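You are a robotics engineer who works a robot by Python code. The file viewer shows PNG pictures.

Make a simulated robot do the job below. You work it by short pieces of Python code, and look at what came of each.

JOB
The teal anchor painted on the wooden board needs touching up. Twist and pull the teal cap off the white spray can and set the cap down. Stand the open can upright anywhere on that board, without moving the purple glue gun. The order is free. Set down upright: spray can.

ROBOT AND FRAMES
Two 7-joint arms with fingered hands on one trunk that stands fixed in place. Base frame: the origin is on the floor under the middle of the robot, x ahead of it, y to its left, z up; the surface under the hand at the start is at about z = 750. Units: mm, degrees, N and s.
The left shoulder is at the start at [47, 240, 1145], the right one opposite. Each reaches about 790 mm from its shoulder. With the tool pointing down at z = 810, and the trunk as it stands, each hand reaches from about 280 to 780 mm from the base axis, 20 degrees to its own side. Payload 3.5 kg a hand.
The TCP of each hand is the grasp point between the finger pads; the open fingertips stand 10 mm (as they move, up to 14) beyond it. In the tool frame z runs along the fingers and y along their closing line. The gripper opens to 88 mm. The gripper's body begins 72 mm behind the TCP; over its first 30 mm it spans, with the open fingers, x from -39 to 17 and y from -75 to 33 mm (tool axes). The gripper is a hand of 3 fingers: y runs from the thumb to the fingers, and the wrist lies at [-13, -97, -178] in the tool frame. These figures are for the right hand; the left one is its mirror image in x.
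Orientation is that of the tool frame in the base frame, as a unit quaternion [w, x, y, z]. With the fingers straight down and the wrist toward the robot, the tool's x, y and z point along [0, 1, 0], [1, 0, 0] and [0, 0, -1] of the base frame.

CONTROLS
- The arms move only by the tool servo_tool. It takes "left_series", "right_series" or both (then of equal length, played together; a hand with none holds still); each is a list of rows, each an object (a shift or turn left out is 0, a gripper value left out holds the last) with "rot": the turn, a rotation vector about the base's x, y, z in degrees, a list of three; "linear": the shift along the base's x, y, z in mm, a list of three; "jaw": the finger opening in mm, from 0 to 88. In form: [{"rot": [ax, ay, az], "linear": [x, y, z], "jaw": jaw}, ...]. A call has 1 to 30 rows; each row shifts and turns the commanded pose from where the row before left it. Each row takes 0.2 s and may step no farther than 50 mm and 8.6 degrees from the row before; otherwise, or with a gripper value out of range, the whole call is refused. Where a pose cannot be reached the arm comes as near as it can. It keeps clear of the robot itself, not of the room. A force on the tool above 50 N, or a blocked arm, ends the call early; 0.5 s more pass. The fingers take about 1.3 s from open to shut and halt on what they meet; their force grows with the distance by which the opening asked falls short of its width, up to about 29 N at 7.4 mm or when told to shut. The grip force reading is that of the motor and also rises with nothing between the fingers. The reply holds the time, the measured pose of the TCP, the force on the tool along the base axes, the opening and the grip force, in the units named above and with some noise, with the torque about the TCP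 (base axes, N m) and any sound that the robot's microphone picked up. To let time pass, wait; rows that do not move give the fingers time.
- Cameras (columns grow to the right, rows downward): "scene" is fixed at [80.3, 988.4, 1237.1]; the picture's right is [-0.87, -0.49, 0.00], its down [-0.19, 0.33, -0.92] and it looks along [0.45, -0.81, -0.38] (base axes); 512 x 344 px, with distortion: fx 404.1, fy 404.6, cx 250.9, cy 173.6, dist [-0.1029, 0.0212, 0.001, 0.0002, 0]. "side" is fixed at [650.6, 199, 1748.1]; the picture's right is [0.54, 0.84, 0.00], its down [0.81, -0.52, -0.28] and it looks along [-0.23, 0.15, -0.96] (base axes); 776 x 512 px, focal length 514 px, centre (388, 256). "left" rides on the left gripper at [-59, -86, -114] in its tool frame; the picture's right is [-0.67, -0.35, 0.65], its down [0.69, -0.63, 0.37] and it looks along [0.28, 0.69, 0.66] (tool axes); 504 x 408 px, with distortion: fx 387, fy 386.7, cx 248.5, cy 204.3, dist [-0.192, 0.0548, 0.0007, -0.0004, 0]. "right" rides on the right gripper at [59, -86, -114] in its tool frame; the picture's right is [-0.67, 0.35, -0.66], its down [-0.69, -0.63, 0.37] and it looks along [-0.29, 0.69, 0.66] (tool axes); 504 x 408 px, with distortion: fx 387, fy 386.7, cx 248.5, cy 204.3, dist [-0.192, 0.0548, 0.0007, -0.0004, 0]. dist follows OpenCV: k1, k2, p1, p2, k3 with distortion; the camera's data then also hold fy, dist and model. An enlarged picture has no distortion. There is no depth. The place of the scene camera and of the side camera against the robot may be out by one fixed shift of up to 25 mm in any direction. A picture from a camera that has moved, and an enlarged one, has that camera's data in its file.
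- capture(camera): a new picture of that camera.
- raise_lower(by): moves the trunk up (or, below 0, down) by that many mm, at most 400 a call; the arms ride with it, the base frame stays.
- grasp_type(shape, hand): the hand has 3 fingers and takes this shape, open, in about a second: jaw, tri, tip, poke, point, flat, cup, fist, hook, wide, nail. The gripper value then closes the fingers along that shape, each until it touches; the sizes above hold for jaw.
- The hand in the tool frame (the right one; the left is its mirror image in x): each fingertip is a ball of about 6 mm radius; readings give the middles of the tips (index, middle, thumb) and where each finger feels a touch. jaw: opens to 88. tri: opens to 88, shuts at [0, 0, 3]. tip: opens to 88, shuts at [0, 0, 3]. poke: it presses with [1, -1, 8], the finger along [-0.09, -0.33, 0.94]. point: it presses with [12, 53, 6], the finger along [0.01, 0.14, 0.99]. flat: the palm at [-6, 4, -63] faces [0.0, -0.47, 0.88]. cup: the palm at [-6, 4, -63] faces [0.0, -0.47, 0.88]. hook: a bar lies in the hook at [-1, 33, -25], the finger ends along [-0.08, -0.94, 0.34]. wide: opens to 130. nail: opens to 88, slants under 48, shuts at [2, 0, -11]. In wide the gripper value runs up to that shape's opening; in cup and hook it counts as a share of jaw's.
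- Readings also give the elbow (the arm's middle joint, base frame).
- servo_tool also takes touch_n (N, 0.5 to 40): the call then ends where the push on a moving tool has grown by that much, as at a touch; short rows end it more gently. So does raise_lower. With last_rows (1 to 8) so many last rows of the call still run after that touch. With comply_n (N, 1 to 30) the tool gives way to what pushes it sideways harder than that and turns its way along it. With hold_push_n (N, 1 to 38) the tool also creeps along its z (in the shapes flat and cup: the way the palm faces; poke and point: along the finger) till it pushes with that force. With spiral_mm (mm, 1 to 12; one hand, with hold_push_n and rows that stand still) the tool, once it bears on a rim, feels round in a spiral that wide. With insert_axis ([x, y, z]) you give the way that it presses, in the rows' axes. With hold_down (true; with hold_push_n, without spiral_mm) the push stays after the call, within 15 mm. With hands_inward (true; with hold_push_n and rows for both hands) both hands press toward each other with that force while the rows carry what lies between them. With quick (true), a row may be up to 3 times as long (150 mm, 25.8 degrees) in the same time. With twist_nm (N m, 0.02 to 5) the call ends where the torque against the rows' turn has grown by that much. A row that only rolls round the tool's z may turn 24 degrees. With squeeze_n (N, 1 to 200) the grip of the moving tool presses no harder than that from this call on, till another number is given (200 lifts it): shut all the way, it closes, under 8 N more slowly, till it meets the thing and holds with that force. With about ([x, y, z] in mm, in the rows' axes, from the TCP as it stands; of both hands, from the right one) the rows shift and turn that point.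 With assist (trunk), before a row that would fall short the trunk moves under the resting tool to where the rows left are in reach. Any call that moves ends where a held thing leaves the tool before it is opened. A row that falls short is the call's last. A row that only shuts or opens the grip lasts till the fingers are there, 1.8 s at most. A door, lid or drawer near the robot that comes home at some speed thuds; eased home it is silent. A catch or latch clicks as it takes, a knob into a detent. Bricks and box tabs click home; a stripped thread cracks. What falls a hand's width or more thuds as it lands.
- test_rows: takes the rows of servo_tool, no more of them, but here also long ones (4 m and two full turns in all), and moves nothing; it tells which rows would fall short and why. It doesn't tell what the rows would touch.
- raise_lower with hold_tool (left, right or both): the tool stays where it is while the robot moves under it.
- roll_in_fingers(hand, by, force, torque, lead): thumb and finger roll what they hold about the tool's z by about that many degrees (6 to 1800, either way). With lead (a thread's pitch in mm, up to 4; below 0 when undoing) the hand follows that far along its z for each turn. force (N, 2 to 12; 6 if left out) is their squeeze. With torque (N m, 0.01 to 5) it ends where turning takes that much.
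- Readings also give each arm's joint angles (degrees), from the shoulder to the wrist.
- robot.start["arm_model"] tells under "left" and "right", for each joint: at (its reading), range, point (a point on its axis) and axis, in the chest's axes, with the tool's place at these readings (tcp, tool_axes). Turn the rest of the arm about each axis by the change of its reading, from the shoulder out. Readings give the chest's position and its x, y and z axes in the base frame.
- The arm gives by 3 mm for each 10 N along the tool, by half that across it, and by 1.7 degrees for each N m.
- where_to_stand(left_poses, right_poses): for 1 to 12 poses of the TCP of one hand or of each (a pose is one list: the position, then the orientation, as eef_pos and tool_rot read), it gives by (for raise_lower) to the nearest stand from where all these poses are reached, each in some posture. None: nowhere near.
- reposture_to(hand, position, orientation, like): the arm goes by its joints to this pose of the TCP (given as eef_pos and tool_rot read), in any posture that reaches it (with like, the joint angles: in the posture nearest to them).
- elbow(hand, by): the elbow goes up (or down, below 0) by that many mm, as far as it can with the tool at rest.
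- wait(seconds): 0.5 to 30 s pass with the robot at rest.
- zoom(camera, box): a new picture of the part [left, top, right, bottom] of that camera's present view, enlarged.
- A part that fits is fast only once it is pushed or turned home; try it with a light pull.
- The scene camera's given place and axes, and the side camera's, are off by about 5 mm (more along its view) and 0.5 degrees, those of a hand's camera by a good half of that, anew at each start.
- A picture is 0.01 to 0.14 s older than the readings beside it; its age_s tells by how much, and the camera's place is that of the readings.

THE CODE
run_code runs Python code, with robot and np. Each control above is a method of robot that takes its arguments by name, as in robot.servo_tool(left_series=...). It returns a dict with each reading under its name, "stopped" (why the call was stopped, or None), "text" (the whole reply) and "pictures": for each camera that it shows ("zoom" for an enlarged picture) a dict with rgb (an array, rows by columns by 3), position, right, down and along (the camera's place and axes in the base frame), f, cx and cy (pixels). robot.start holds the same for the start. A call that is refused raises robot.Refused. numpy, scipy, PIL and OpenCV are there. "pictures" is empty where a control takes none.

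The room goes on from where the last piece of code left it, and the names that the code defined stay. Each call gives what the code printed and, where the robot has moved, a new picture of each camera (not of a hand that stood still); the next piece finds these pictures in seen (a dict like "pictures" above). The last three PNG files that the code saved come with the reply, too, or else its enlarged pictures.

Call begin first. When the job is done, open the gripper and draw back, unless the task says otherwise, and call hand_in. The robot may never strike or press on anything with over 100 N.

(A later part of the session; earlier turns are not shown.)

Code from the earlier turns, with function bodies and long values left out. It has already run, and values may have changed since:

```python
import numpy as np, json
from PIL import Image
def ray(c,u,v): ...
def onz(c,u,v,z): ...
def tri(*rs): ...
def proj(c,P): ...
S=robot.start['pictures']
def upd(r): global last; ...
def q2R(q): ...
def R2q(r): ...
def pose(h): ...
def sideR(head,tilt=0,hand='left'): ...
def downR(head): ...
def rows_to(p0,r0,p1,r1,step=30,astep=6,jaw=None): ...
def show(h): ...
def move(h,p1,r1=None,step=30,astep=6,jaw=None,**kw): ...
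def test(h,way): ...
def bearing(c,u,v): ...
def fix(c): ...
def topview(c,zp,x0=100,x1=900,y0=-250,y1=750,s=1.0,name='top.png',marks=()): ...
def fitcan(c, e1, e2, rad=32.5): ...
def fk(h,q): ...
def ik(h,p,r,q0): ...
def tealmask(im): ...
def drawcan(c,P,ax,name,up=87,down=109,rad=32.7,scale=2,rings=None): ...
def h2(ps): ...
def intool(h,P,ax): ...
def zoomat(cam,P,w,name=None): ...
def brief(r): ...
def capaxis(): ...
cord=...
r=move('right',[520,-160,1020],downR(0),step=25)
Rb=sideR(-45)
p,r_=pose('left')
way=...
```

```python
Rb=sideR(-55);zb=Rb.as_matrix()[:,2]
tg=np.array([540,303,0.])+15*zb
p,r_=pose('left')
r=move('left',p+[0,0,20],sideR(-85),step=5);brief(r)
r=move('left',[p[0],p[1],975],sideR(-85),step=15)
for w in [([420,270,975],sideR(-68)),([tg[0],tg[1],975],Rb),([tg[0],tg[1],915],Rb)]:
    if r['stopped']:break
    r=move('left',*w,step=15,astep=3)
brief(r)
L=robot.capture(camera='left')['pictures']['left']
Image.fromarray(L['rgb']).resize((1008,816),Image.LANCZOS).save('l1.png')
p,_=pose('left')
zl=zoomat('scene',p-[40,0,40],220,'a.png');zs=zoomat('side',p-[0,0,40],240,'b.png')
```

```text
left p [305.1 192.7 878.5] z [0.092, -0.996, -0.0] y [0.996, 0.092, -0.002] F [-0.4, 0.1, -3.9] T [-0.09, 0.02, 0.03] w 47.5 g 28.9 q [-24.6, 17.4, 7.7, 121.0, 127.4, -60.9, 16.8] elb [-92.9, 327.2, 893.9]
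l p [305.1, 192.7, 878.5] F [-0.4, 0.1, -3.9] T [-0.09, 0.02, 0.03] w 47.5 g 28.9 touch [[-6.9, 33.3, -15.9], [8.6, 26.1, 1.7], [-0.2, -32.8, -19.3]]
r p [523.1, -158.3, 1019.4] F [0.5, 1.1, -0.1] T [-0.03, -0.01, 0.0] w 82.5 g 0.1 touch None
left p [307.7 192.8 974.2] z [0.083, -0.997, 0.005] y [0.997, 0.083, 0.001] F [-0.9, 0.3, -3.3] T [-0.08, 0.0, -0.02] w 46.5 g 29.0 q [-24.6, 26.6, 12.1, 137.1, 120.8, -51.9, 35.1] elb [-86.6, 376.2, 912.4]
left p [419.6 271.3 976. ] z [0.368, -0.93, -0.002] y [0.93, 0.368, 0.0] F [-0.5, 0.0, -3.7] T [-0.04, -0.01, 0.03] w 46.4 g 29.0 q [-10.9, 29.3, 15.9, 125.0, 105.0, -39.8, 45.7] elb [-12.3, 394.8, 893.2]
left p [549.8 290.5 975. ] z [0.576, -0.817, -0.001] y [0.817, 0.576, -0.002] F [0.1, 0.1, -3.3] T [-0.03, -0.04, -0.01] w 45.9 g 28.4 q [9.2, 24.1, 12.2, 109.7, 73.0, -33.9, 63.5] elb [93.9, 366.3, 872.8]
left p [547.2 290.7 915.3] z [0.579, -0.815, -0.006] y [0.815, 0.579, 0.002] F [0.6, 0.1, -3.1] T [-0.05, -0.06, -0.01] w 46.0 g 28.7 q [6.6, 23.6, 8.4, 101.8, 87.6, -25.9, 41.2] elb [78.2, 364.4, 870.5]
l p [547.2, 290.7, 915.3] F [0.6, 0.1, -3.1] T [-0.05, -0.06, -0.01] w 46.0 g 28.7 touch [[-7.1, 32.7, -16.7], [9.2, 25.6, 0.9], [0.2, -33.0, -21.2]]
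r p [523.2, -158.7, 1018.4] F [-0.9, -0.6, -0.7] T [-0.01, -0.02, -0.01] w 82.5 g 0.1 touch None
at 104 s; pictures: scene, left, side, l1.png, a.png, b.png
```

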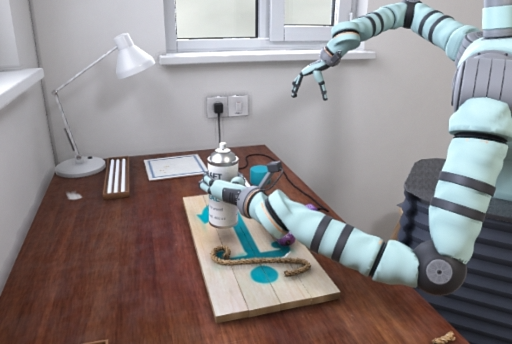

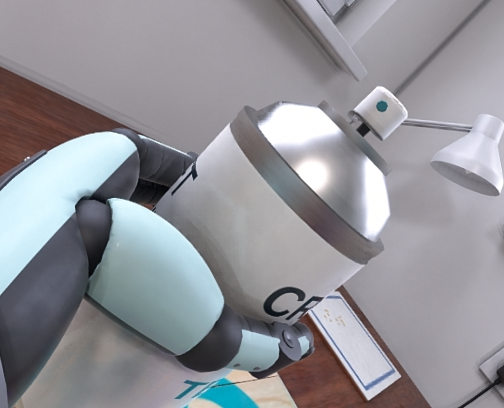

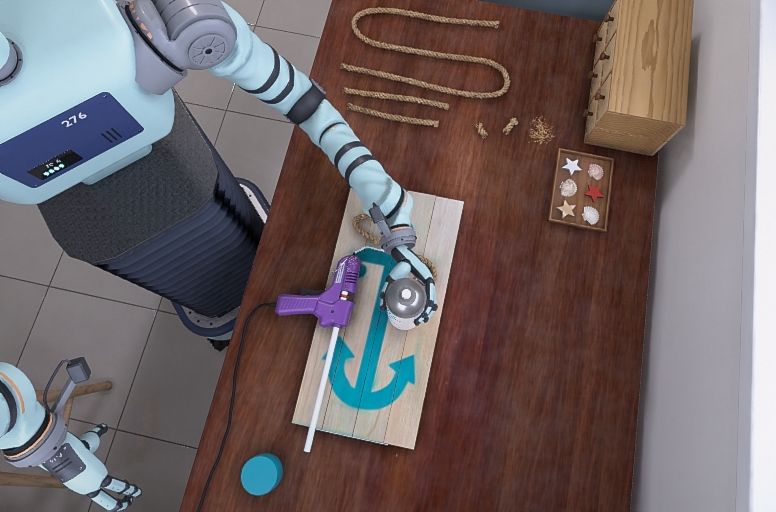

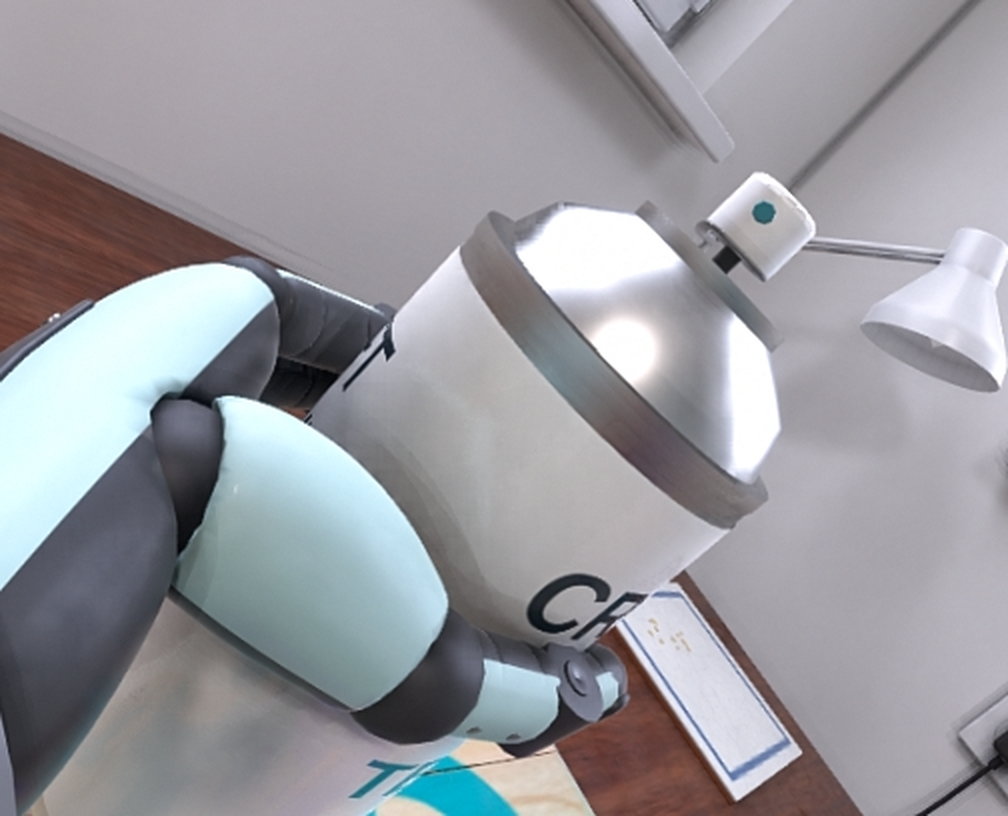

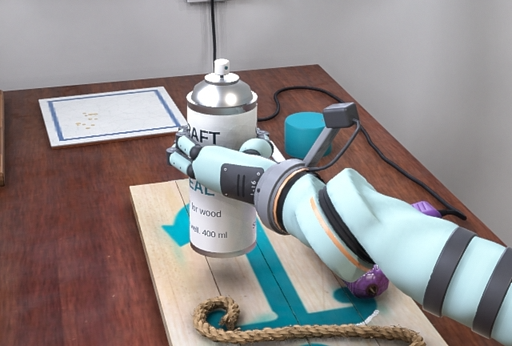

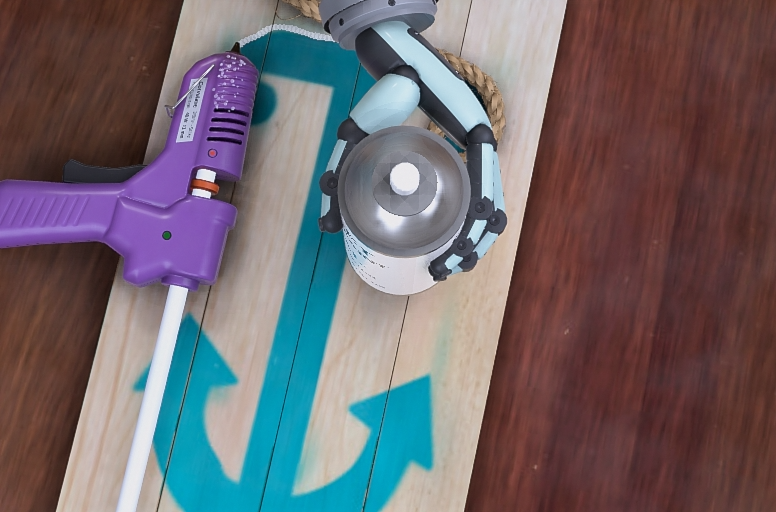

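```python
P,ax=fitcan(L,h2([(458,249),(395,318),(308,416),(165,600),(45,790)]),h2([(728,531),(660,588),(590,649),(458,747),(375,812)]),32.7)
print(P,np.degrees(ax),intool('left',P,ax)[0],np.degrees(intool('left',P,ax)[1]))
top,e=tri(ray(zs,405,177),ray(zl,221,62));print(top,e)
bot,e=tri(ray(zs,398,239),ray(zl,223,243));print(bot,e)
d=top-bot;print(np.linalg.norm(d),np.degrees(d/np.linalg.norm(d)))
```

```text
[532.7 308.6 986.1] [-5.3  1.9 57. ] [  0.    2.6 -17.2] [-57.   -3.2  -5. ]
[534.  306.4 987.7] [1.0298692825099105, 1.0298692825097848]
[534.  310.2 801.1] [1.970473926590074, 1.9704739265900153]
186.62292588287795 [-0.  -1.2 57.3]
at 104 s; pictures: none, as the robot has not moved
```

```python
P,ax=fitcan(L,h2([(458,249),(395,318),(308,416)]),h2([(728,531),(660,588),(590,649),(458,747),(375,812)]),32.7)
print(P,np.degrees(ax),intool('left',P,ax)[0],np.degrees(intool('left',P,ax)[1]))
a_=d/np.linalg.norm(d)
zl2=zoomat('scene',bot+[0,0,90],170)
drawcan(zl2,bot+[0,0,3],a_,'a.png',rings=[0,50,100,148])
drawcan(zs,bot+[0,0,3],a_,'b.png',rings=[0,148],scale=1)
```

```text
[537.7 306.3 973.3] [ 0.  -0.8 57.3] [  0.    1.8 -18.9] [-57.3  -0.4   0.4]
at 104 s; pictures: a.png, b.png
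```

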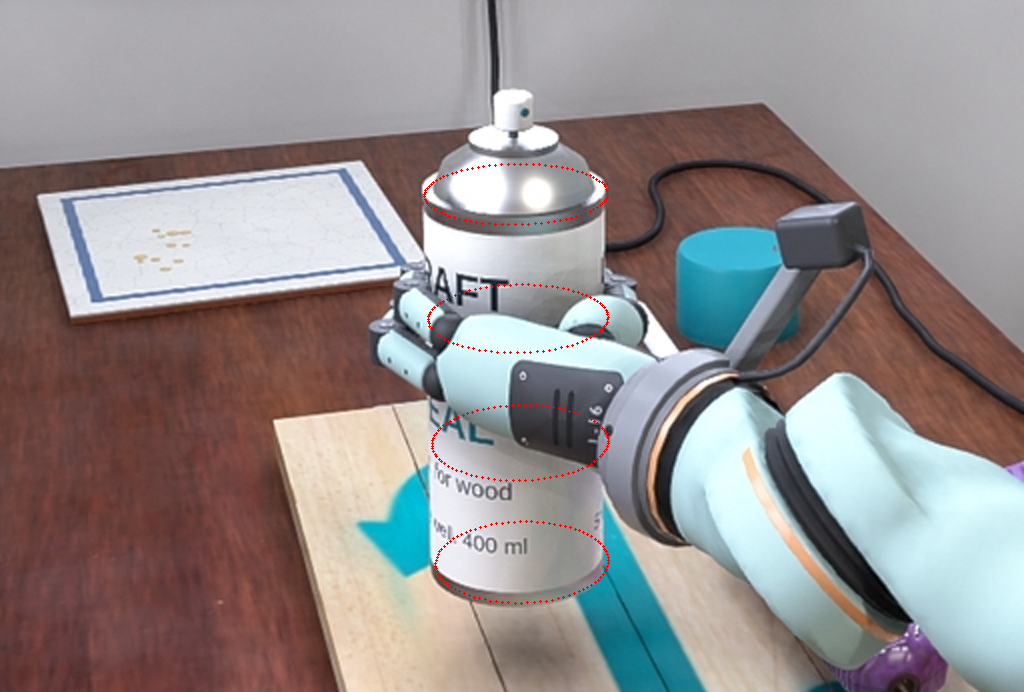

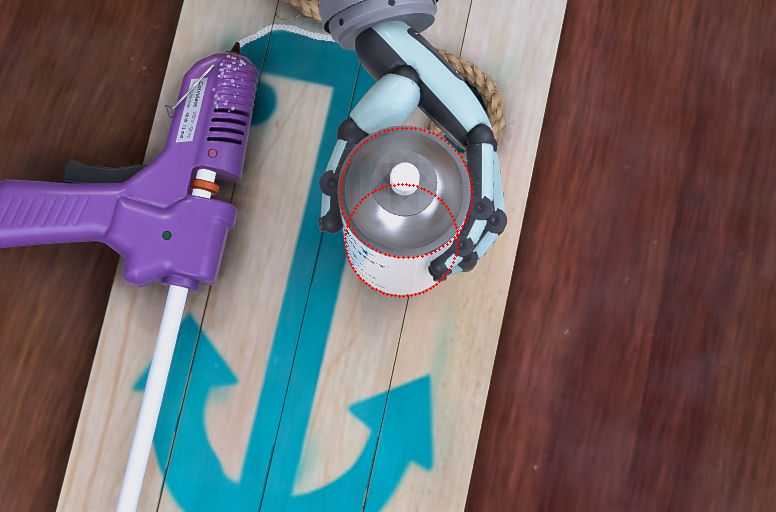

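```python
Rb=sideR(-55,-0.5)
r=move('left',[555,282,890],Rb,step=6,touch_n=4)
if not r['stopped']:
    r=upd(robot.servo_tool(left_series=[{'linear':[0,0,-1.5]}]*14,touch_n=3.5));brief(r)
r=upd(robot.wait(seconds=0.6));brief(r);show('left')
zl=zoomat('scene',[480,330,830],220,'a.png')
```

```text
left p [555.7 282.9 888.8] z [0.572, -0.82, 0.01] y [0.82, 0.572, 0.002] F [0.6, 0.3, -4.0] T [-0.05, -0.03, 0.01] w 46.0 g 29.1 q [8.0, 20.2, 8.3, 96.3, 97.8, -26.2, 27.5] elb [83.6, 344.6, 866.3]
l p [555.0, 281.6, 878.9] F [-0.4, -0.2, -1.8] T [-0.06, 0.03, -0.05] w 46.0 g 29.1 touch [[-6.6, 33.3, -17.2], [9.2, 25.4, 0.8], [-1.6, -33.3, -21.9]]
r p [523.3, -158.8, 1018.3] F [0.2, 0.9, -0.5] T [-0.01, 0.01, 0.02] w 82.5 g 0.0 touch None
{} stopped in row 10 (left hand): the force on the tool changed by as much as was asked; the commanded pose now lies on the row's line, as far along as the tool got
l p [554.9, 281.6, 879.0] F [0.05, 0.21, -2.55] T [-0.06, 0.01, 0.03] w 46.0 g 28.7 touch [[-7.2, 32.5, -17.6], [8.9, 26.1, 0.9], [-1.1, -32.7, -21.1]]
r p [523.2, -158.9, 1018.4] F [0.1, -0.03, 0.29] T [0.0, 0.04, -0.02] w 82.5 g 0.1 touch None
left p [554.9 281.6 879. ] z [0.571, -0.821, 0.008] y [0.821, 0.571, -0.0] F [0.5, -0.7, -2.7] T [-0.06, 0.01, 0.03] w 46.0 g 28.7 q [8.2, 18.6, 9.1, 94.3, 100.9, -27.4, 23.1] elb [85.9, 338.3, 861.4]
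at 109 s; pictures: scene, left, side, a.png
```

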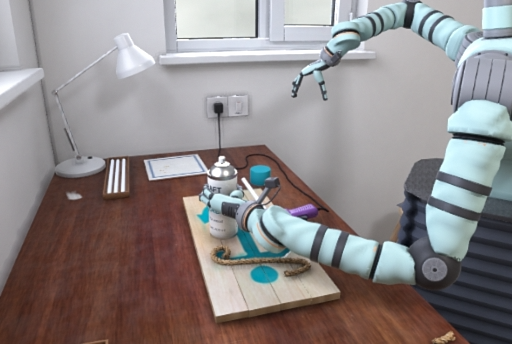

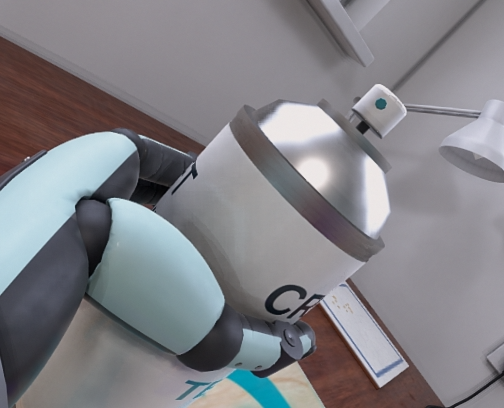

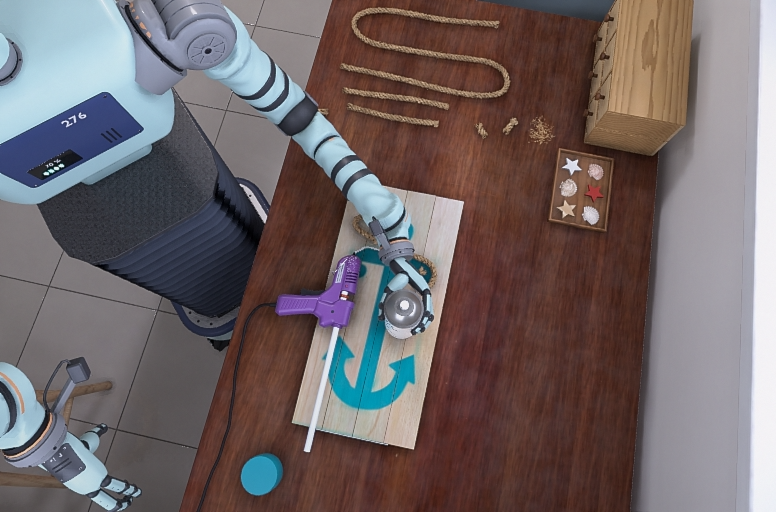

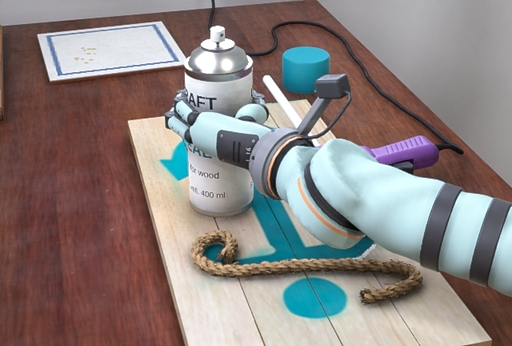

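```python
for i in range(4):
    r=upd(robot.servo_tool(left_series=[{'linear':[0,0,-0.5]},{},{},{}]))
    F=r.get('left_mean force',r['left_wrist_force']);print(r['left_eef_pos'],F,r['left_wrist_torque'])
    if F[2]>-0.5:break
if F[2]>-1.5:
    r=upd(robot.servo_tool(left_series=[{'jaw':j} for j in (50,54,58,62,66,70,74,79,84,88)]+[{},{},{}]));brief(r)
    print(r['left_fingertips'])
zs=zoomat('side',[545,300,860],160,'b.png')
```

```text
[554.9, 281.8, 878.6] [0.96, -0.75, 1.23] [0.02, 0.05, -0.01]
l p [555.0, 281.7, 878.9] F [0.04, 0.2, 0.01] T [-0.01, 0.03, 0.01] w 88.0 g 0.0 touch [[-7.2, 30.0, -30.6], None, None]
r p [522.1, -158.3, 1019.4] F [0.11, -0.06, -0.02] T [0.03, 0.04, -0.02] w 82.5 g 0.1 touch None
[[-4.9, 50.3, 1.8], [9.9, 49.4, 3.5], [0.5, -51.4, 1.1]]
at 116 s; pictures: scene, left, side, b.png
```

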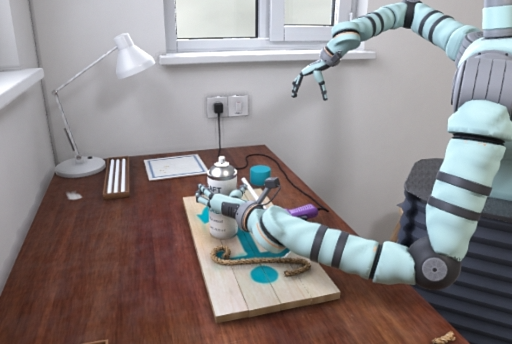

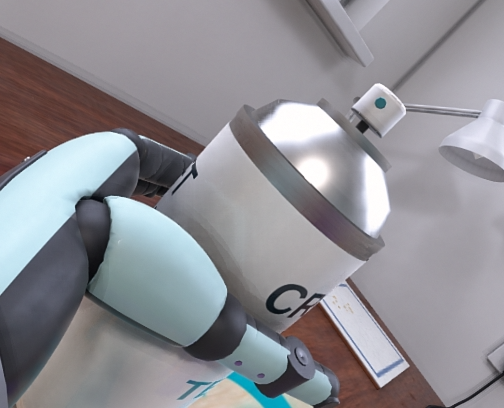

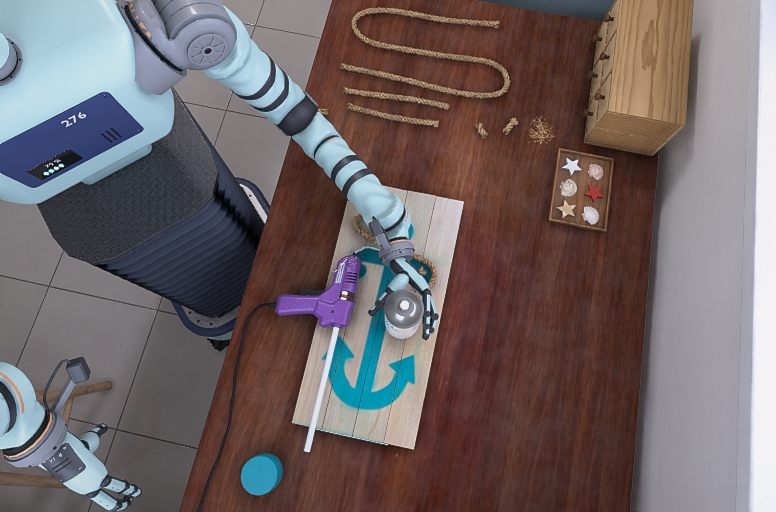

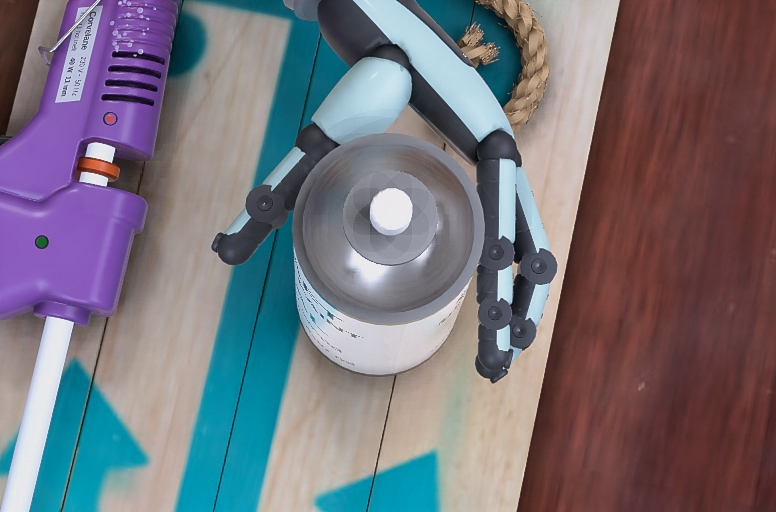

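```python
p,r_=pose('left');M=r_.as_matrix()
r=move('left',p-8*M[:,2]+2*M[:,1],r_,step=2);print(r.get('left_touch'))
r=move('left',p-80*M[:,2]+2*M[:,1]+[0,0,10],r_,step=7,touch_n=3);print(r.get('left_touch'))
if not r['stopped']:
    p2,_=pose('left')
    way=[(p2-25*M[:,2]+[0,0,60],r_),([430,470,1030],sideR(-35))]
    test('left',way)
    for w in way: r=move('left',*w,step=18,astep=4)
zs=zoomat('side',[500,280,790],380,'b.png');zl=zoomat('scene',[530,250,830],220,'a.png')
a=S['side']['rgb'].astype(int);b=robot.capture(camera='side')['pictures']['side']['rgb'].astype(int)
Image.fromarray(np.clip(np.abs(a-b)*2,0,255).astype(np.uint8)).save('d.png')
```

```text
left p [553.2 290.2 878.4] z [0.572, -0.82, 0.006] y [0.82, 0.572, 0.0] F [-1.3, 0.7, -0.9] T [0.03, -0.01, -0.03] w 87.2 g 0.0 q [7.9, 18.8, 10.1, 93.9, 102.9, -28.6, 21.8] elb [81.6, 338.7, 860.3]
None
left p [510.5 348.2 888.8] z [0.572, -0.82, 0.006] y [0.82, 0.572, 0.0] F [-0.7, -0.1, -1.0] T [0.01, -0.04, 0.0] w 87.2 g 0.1 q [1.5, 23.1, 16.8, 96.9, 113.2, -35.7, 21.2] elb [48.3, 365.0, 868.7]
None
every row is in reach
left fingertips at the last pose, as now bent (base frame): [[461.0, 509.0, 1036.0], [461.0, 509.0, 1020.0], [402.0, 428.0, 1029.0]]
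left p [494.7 368.7 949.1] z [0.572, -0.82, 0.006] y [0.82, 0.572, 0.0] F [0.1, -0.7, -0.2] T [-0.01, -0.03, 0.0] w 87.2 g 0.0 q [-2.6, 33.3, 17.2, 106.1, 108.3, -30.7, 35.9] elb [31.9, 410.5, 901.0]
left p [ 430.5  470.1 1028.2] z [0.819, -0.574, 0.002] y [0.574, 0.819, -0.002] F [0.5, 0.2, -0.4] T [0.01, 0.01, -0.02] w 87.2 g 0.1 q [-15.6, 36.2, 34.3, 121.6, 72.1, -26.7, 80.4] elb [-38.3, 432.4, 927.6]
at 124 s; pictures: scene, left, side, b.png, a.png, d.png
```

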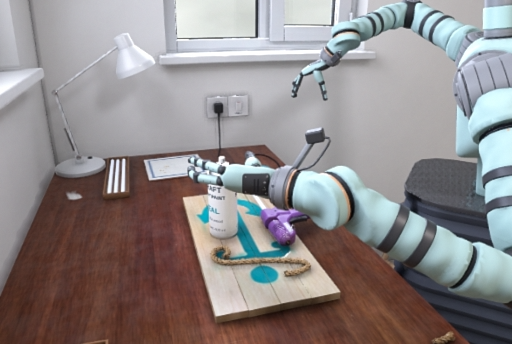

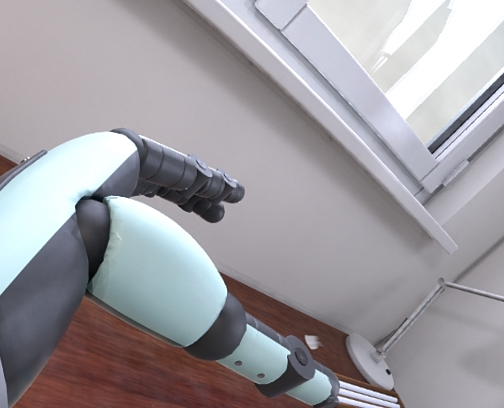

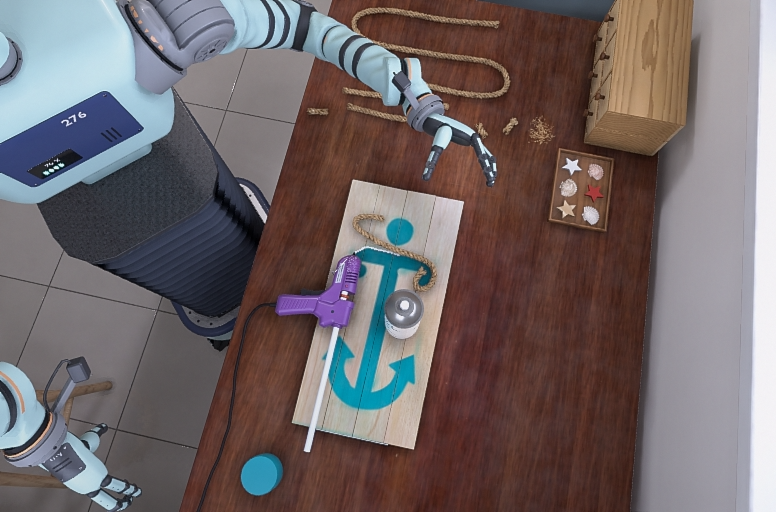

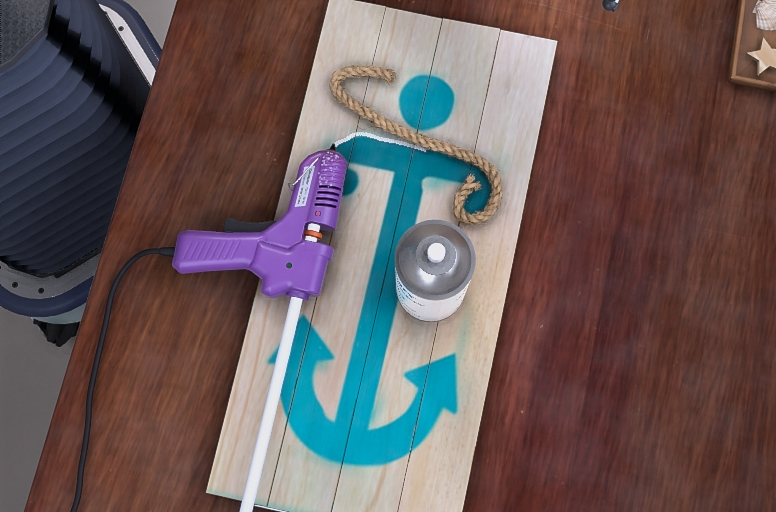

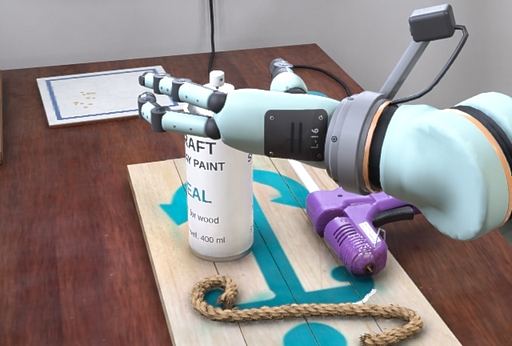

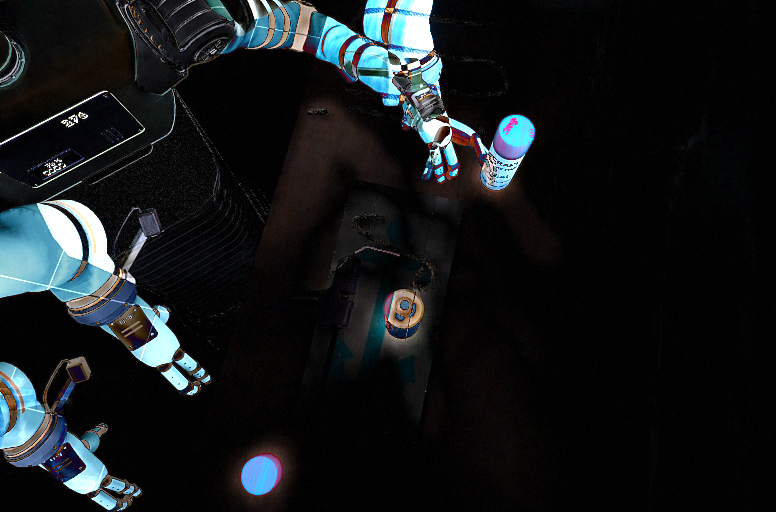

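```python
way=[([410,520,1120],sideR(-20))]
test('left',way)
r=move('left',*way[0],step=18,astep=4)
r=upd(robot.wait(seconds=3));brief(r)
zl=zoomat('scene',[530,250,830],220,'a.png')
```

```text
every row is in reach
left fingertips at the last pose, as now bent (base frame): [[430.0, 565.0, 1127.0], [431.0, 566.0, 1111.0], [394.0, 472.0, 1121.0]]
left p [ 411.7  518.3 1123.3] z [0.939, -0.345, 0.006] y [0.345, 0.939, 0.007] F [0.3, -0.4, -1.1] T [-0.03, 0.01, 0.01] w 87.2 g 0.1 q [-7.0, 35.5, 49.4, 130.7, 56.1, -53.0, 111.6] elb [0.6, 433.8, 921.1]
l p [411.7, 518.3, 1123.1] F [-0.09, 0.01, 0.0] T [-0.02, -0.02, -0.01] w 87.2 g 0.1 touch None
r p [521.5, -158.4, 1020.4] F [-0.21, -0.04, -0.09] T [-0.03, 0.0, -0.03] w 82.5 g 0.1 touch None
at 128 s; pictures: scene, left, side, a.png
```

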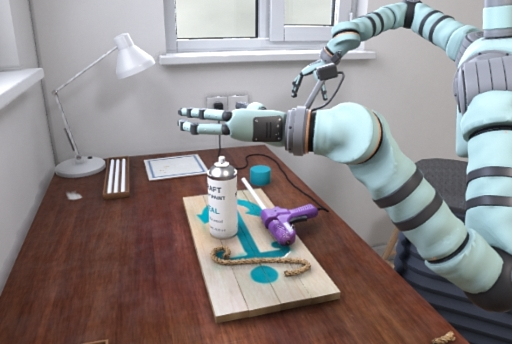

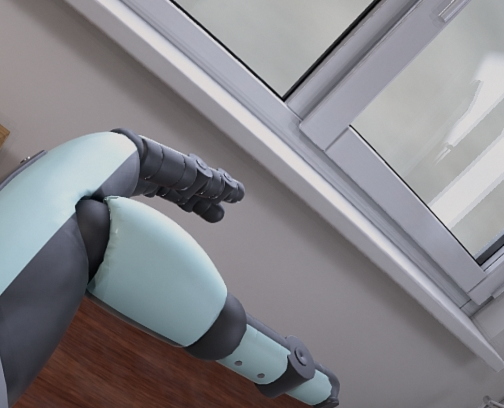

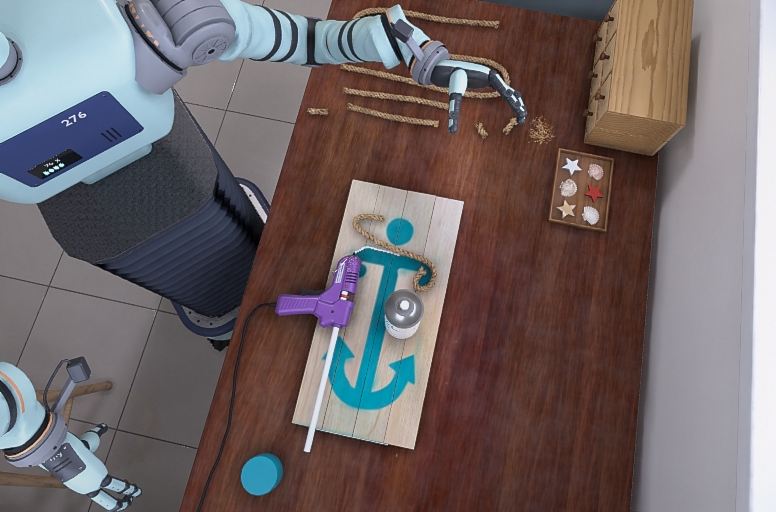

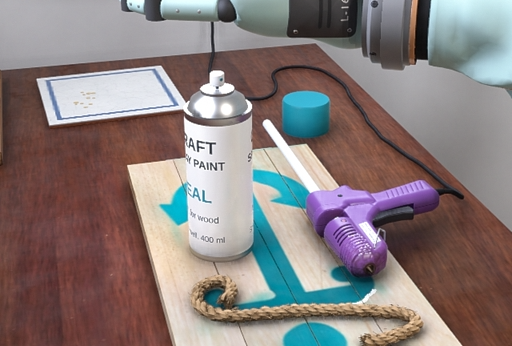

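Request:
hand_in()

```text
Handed in.
```

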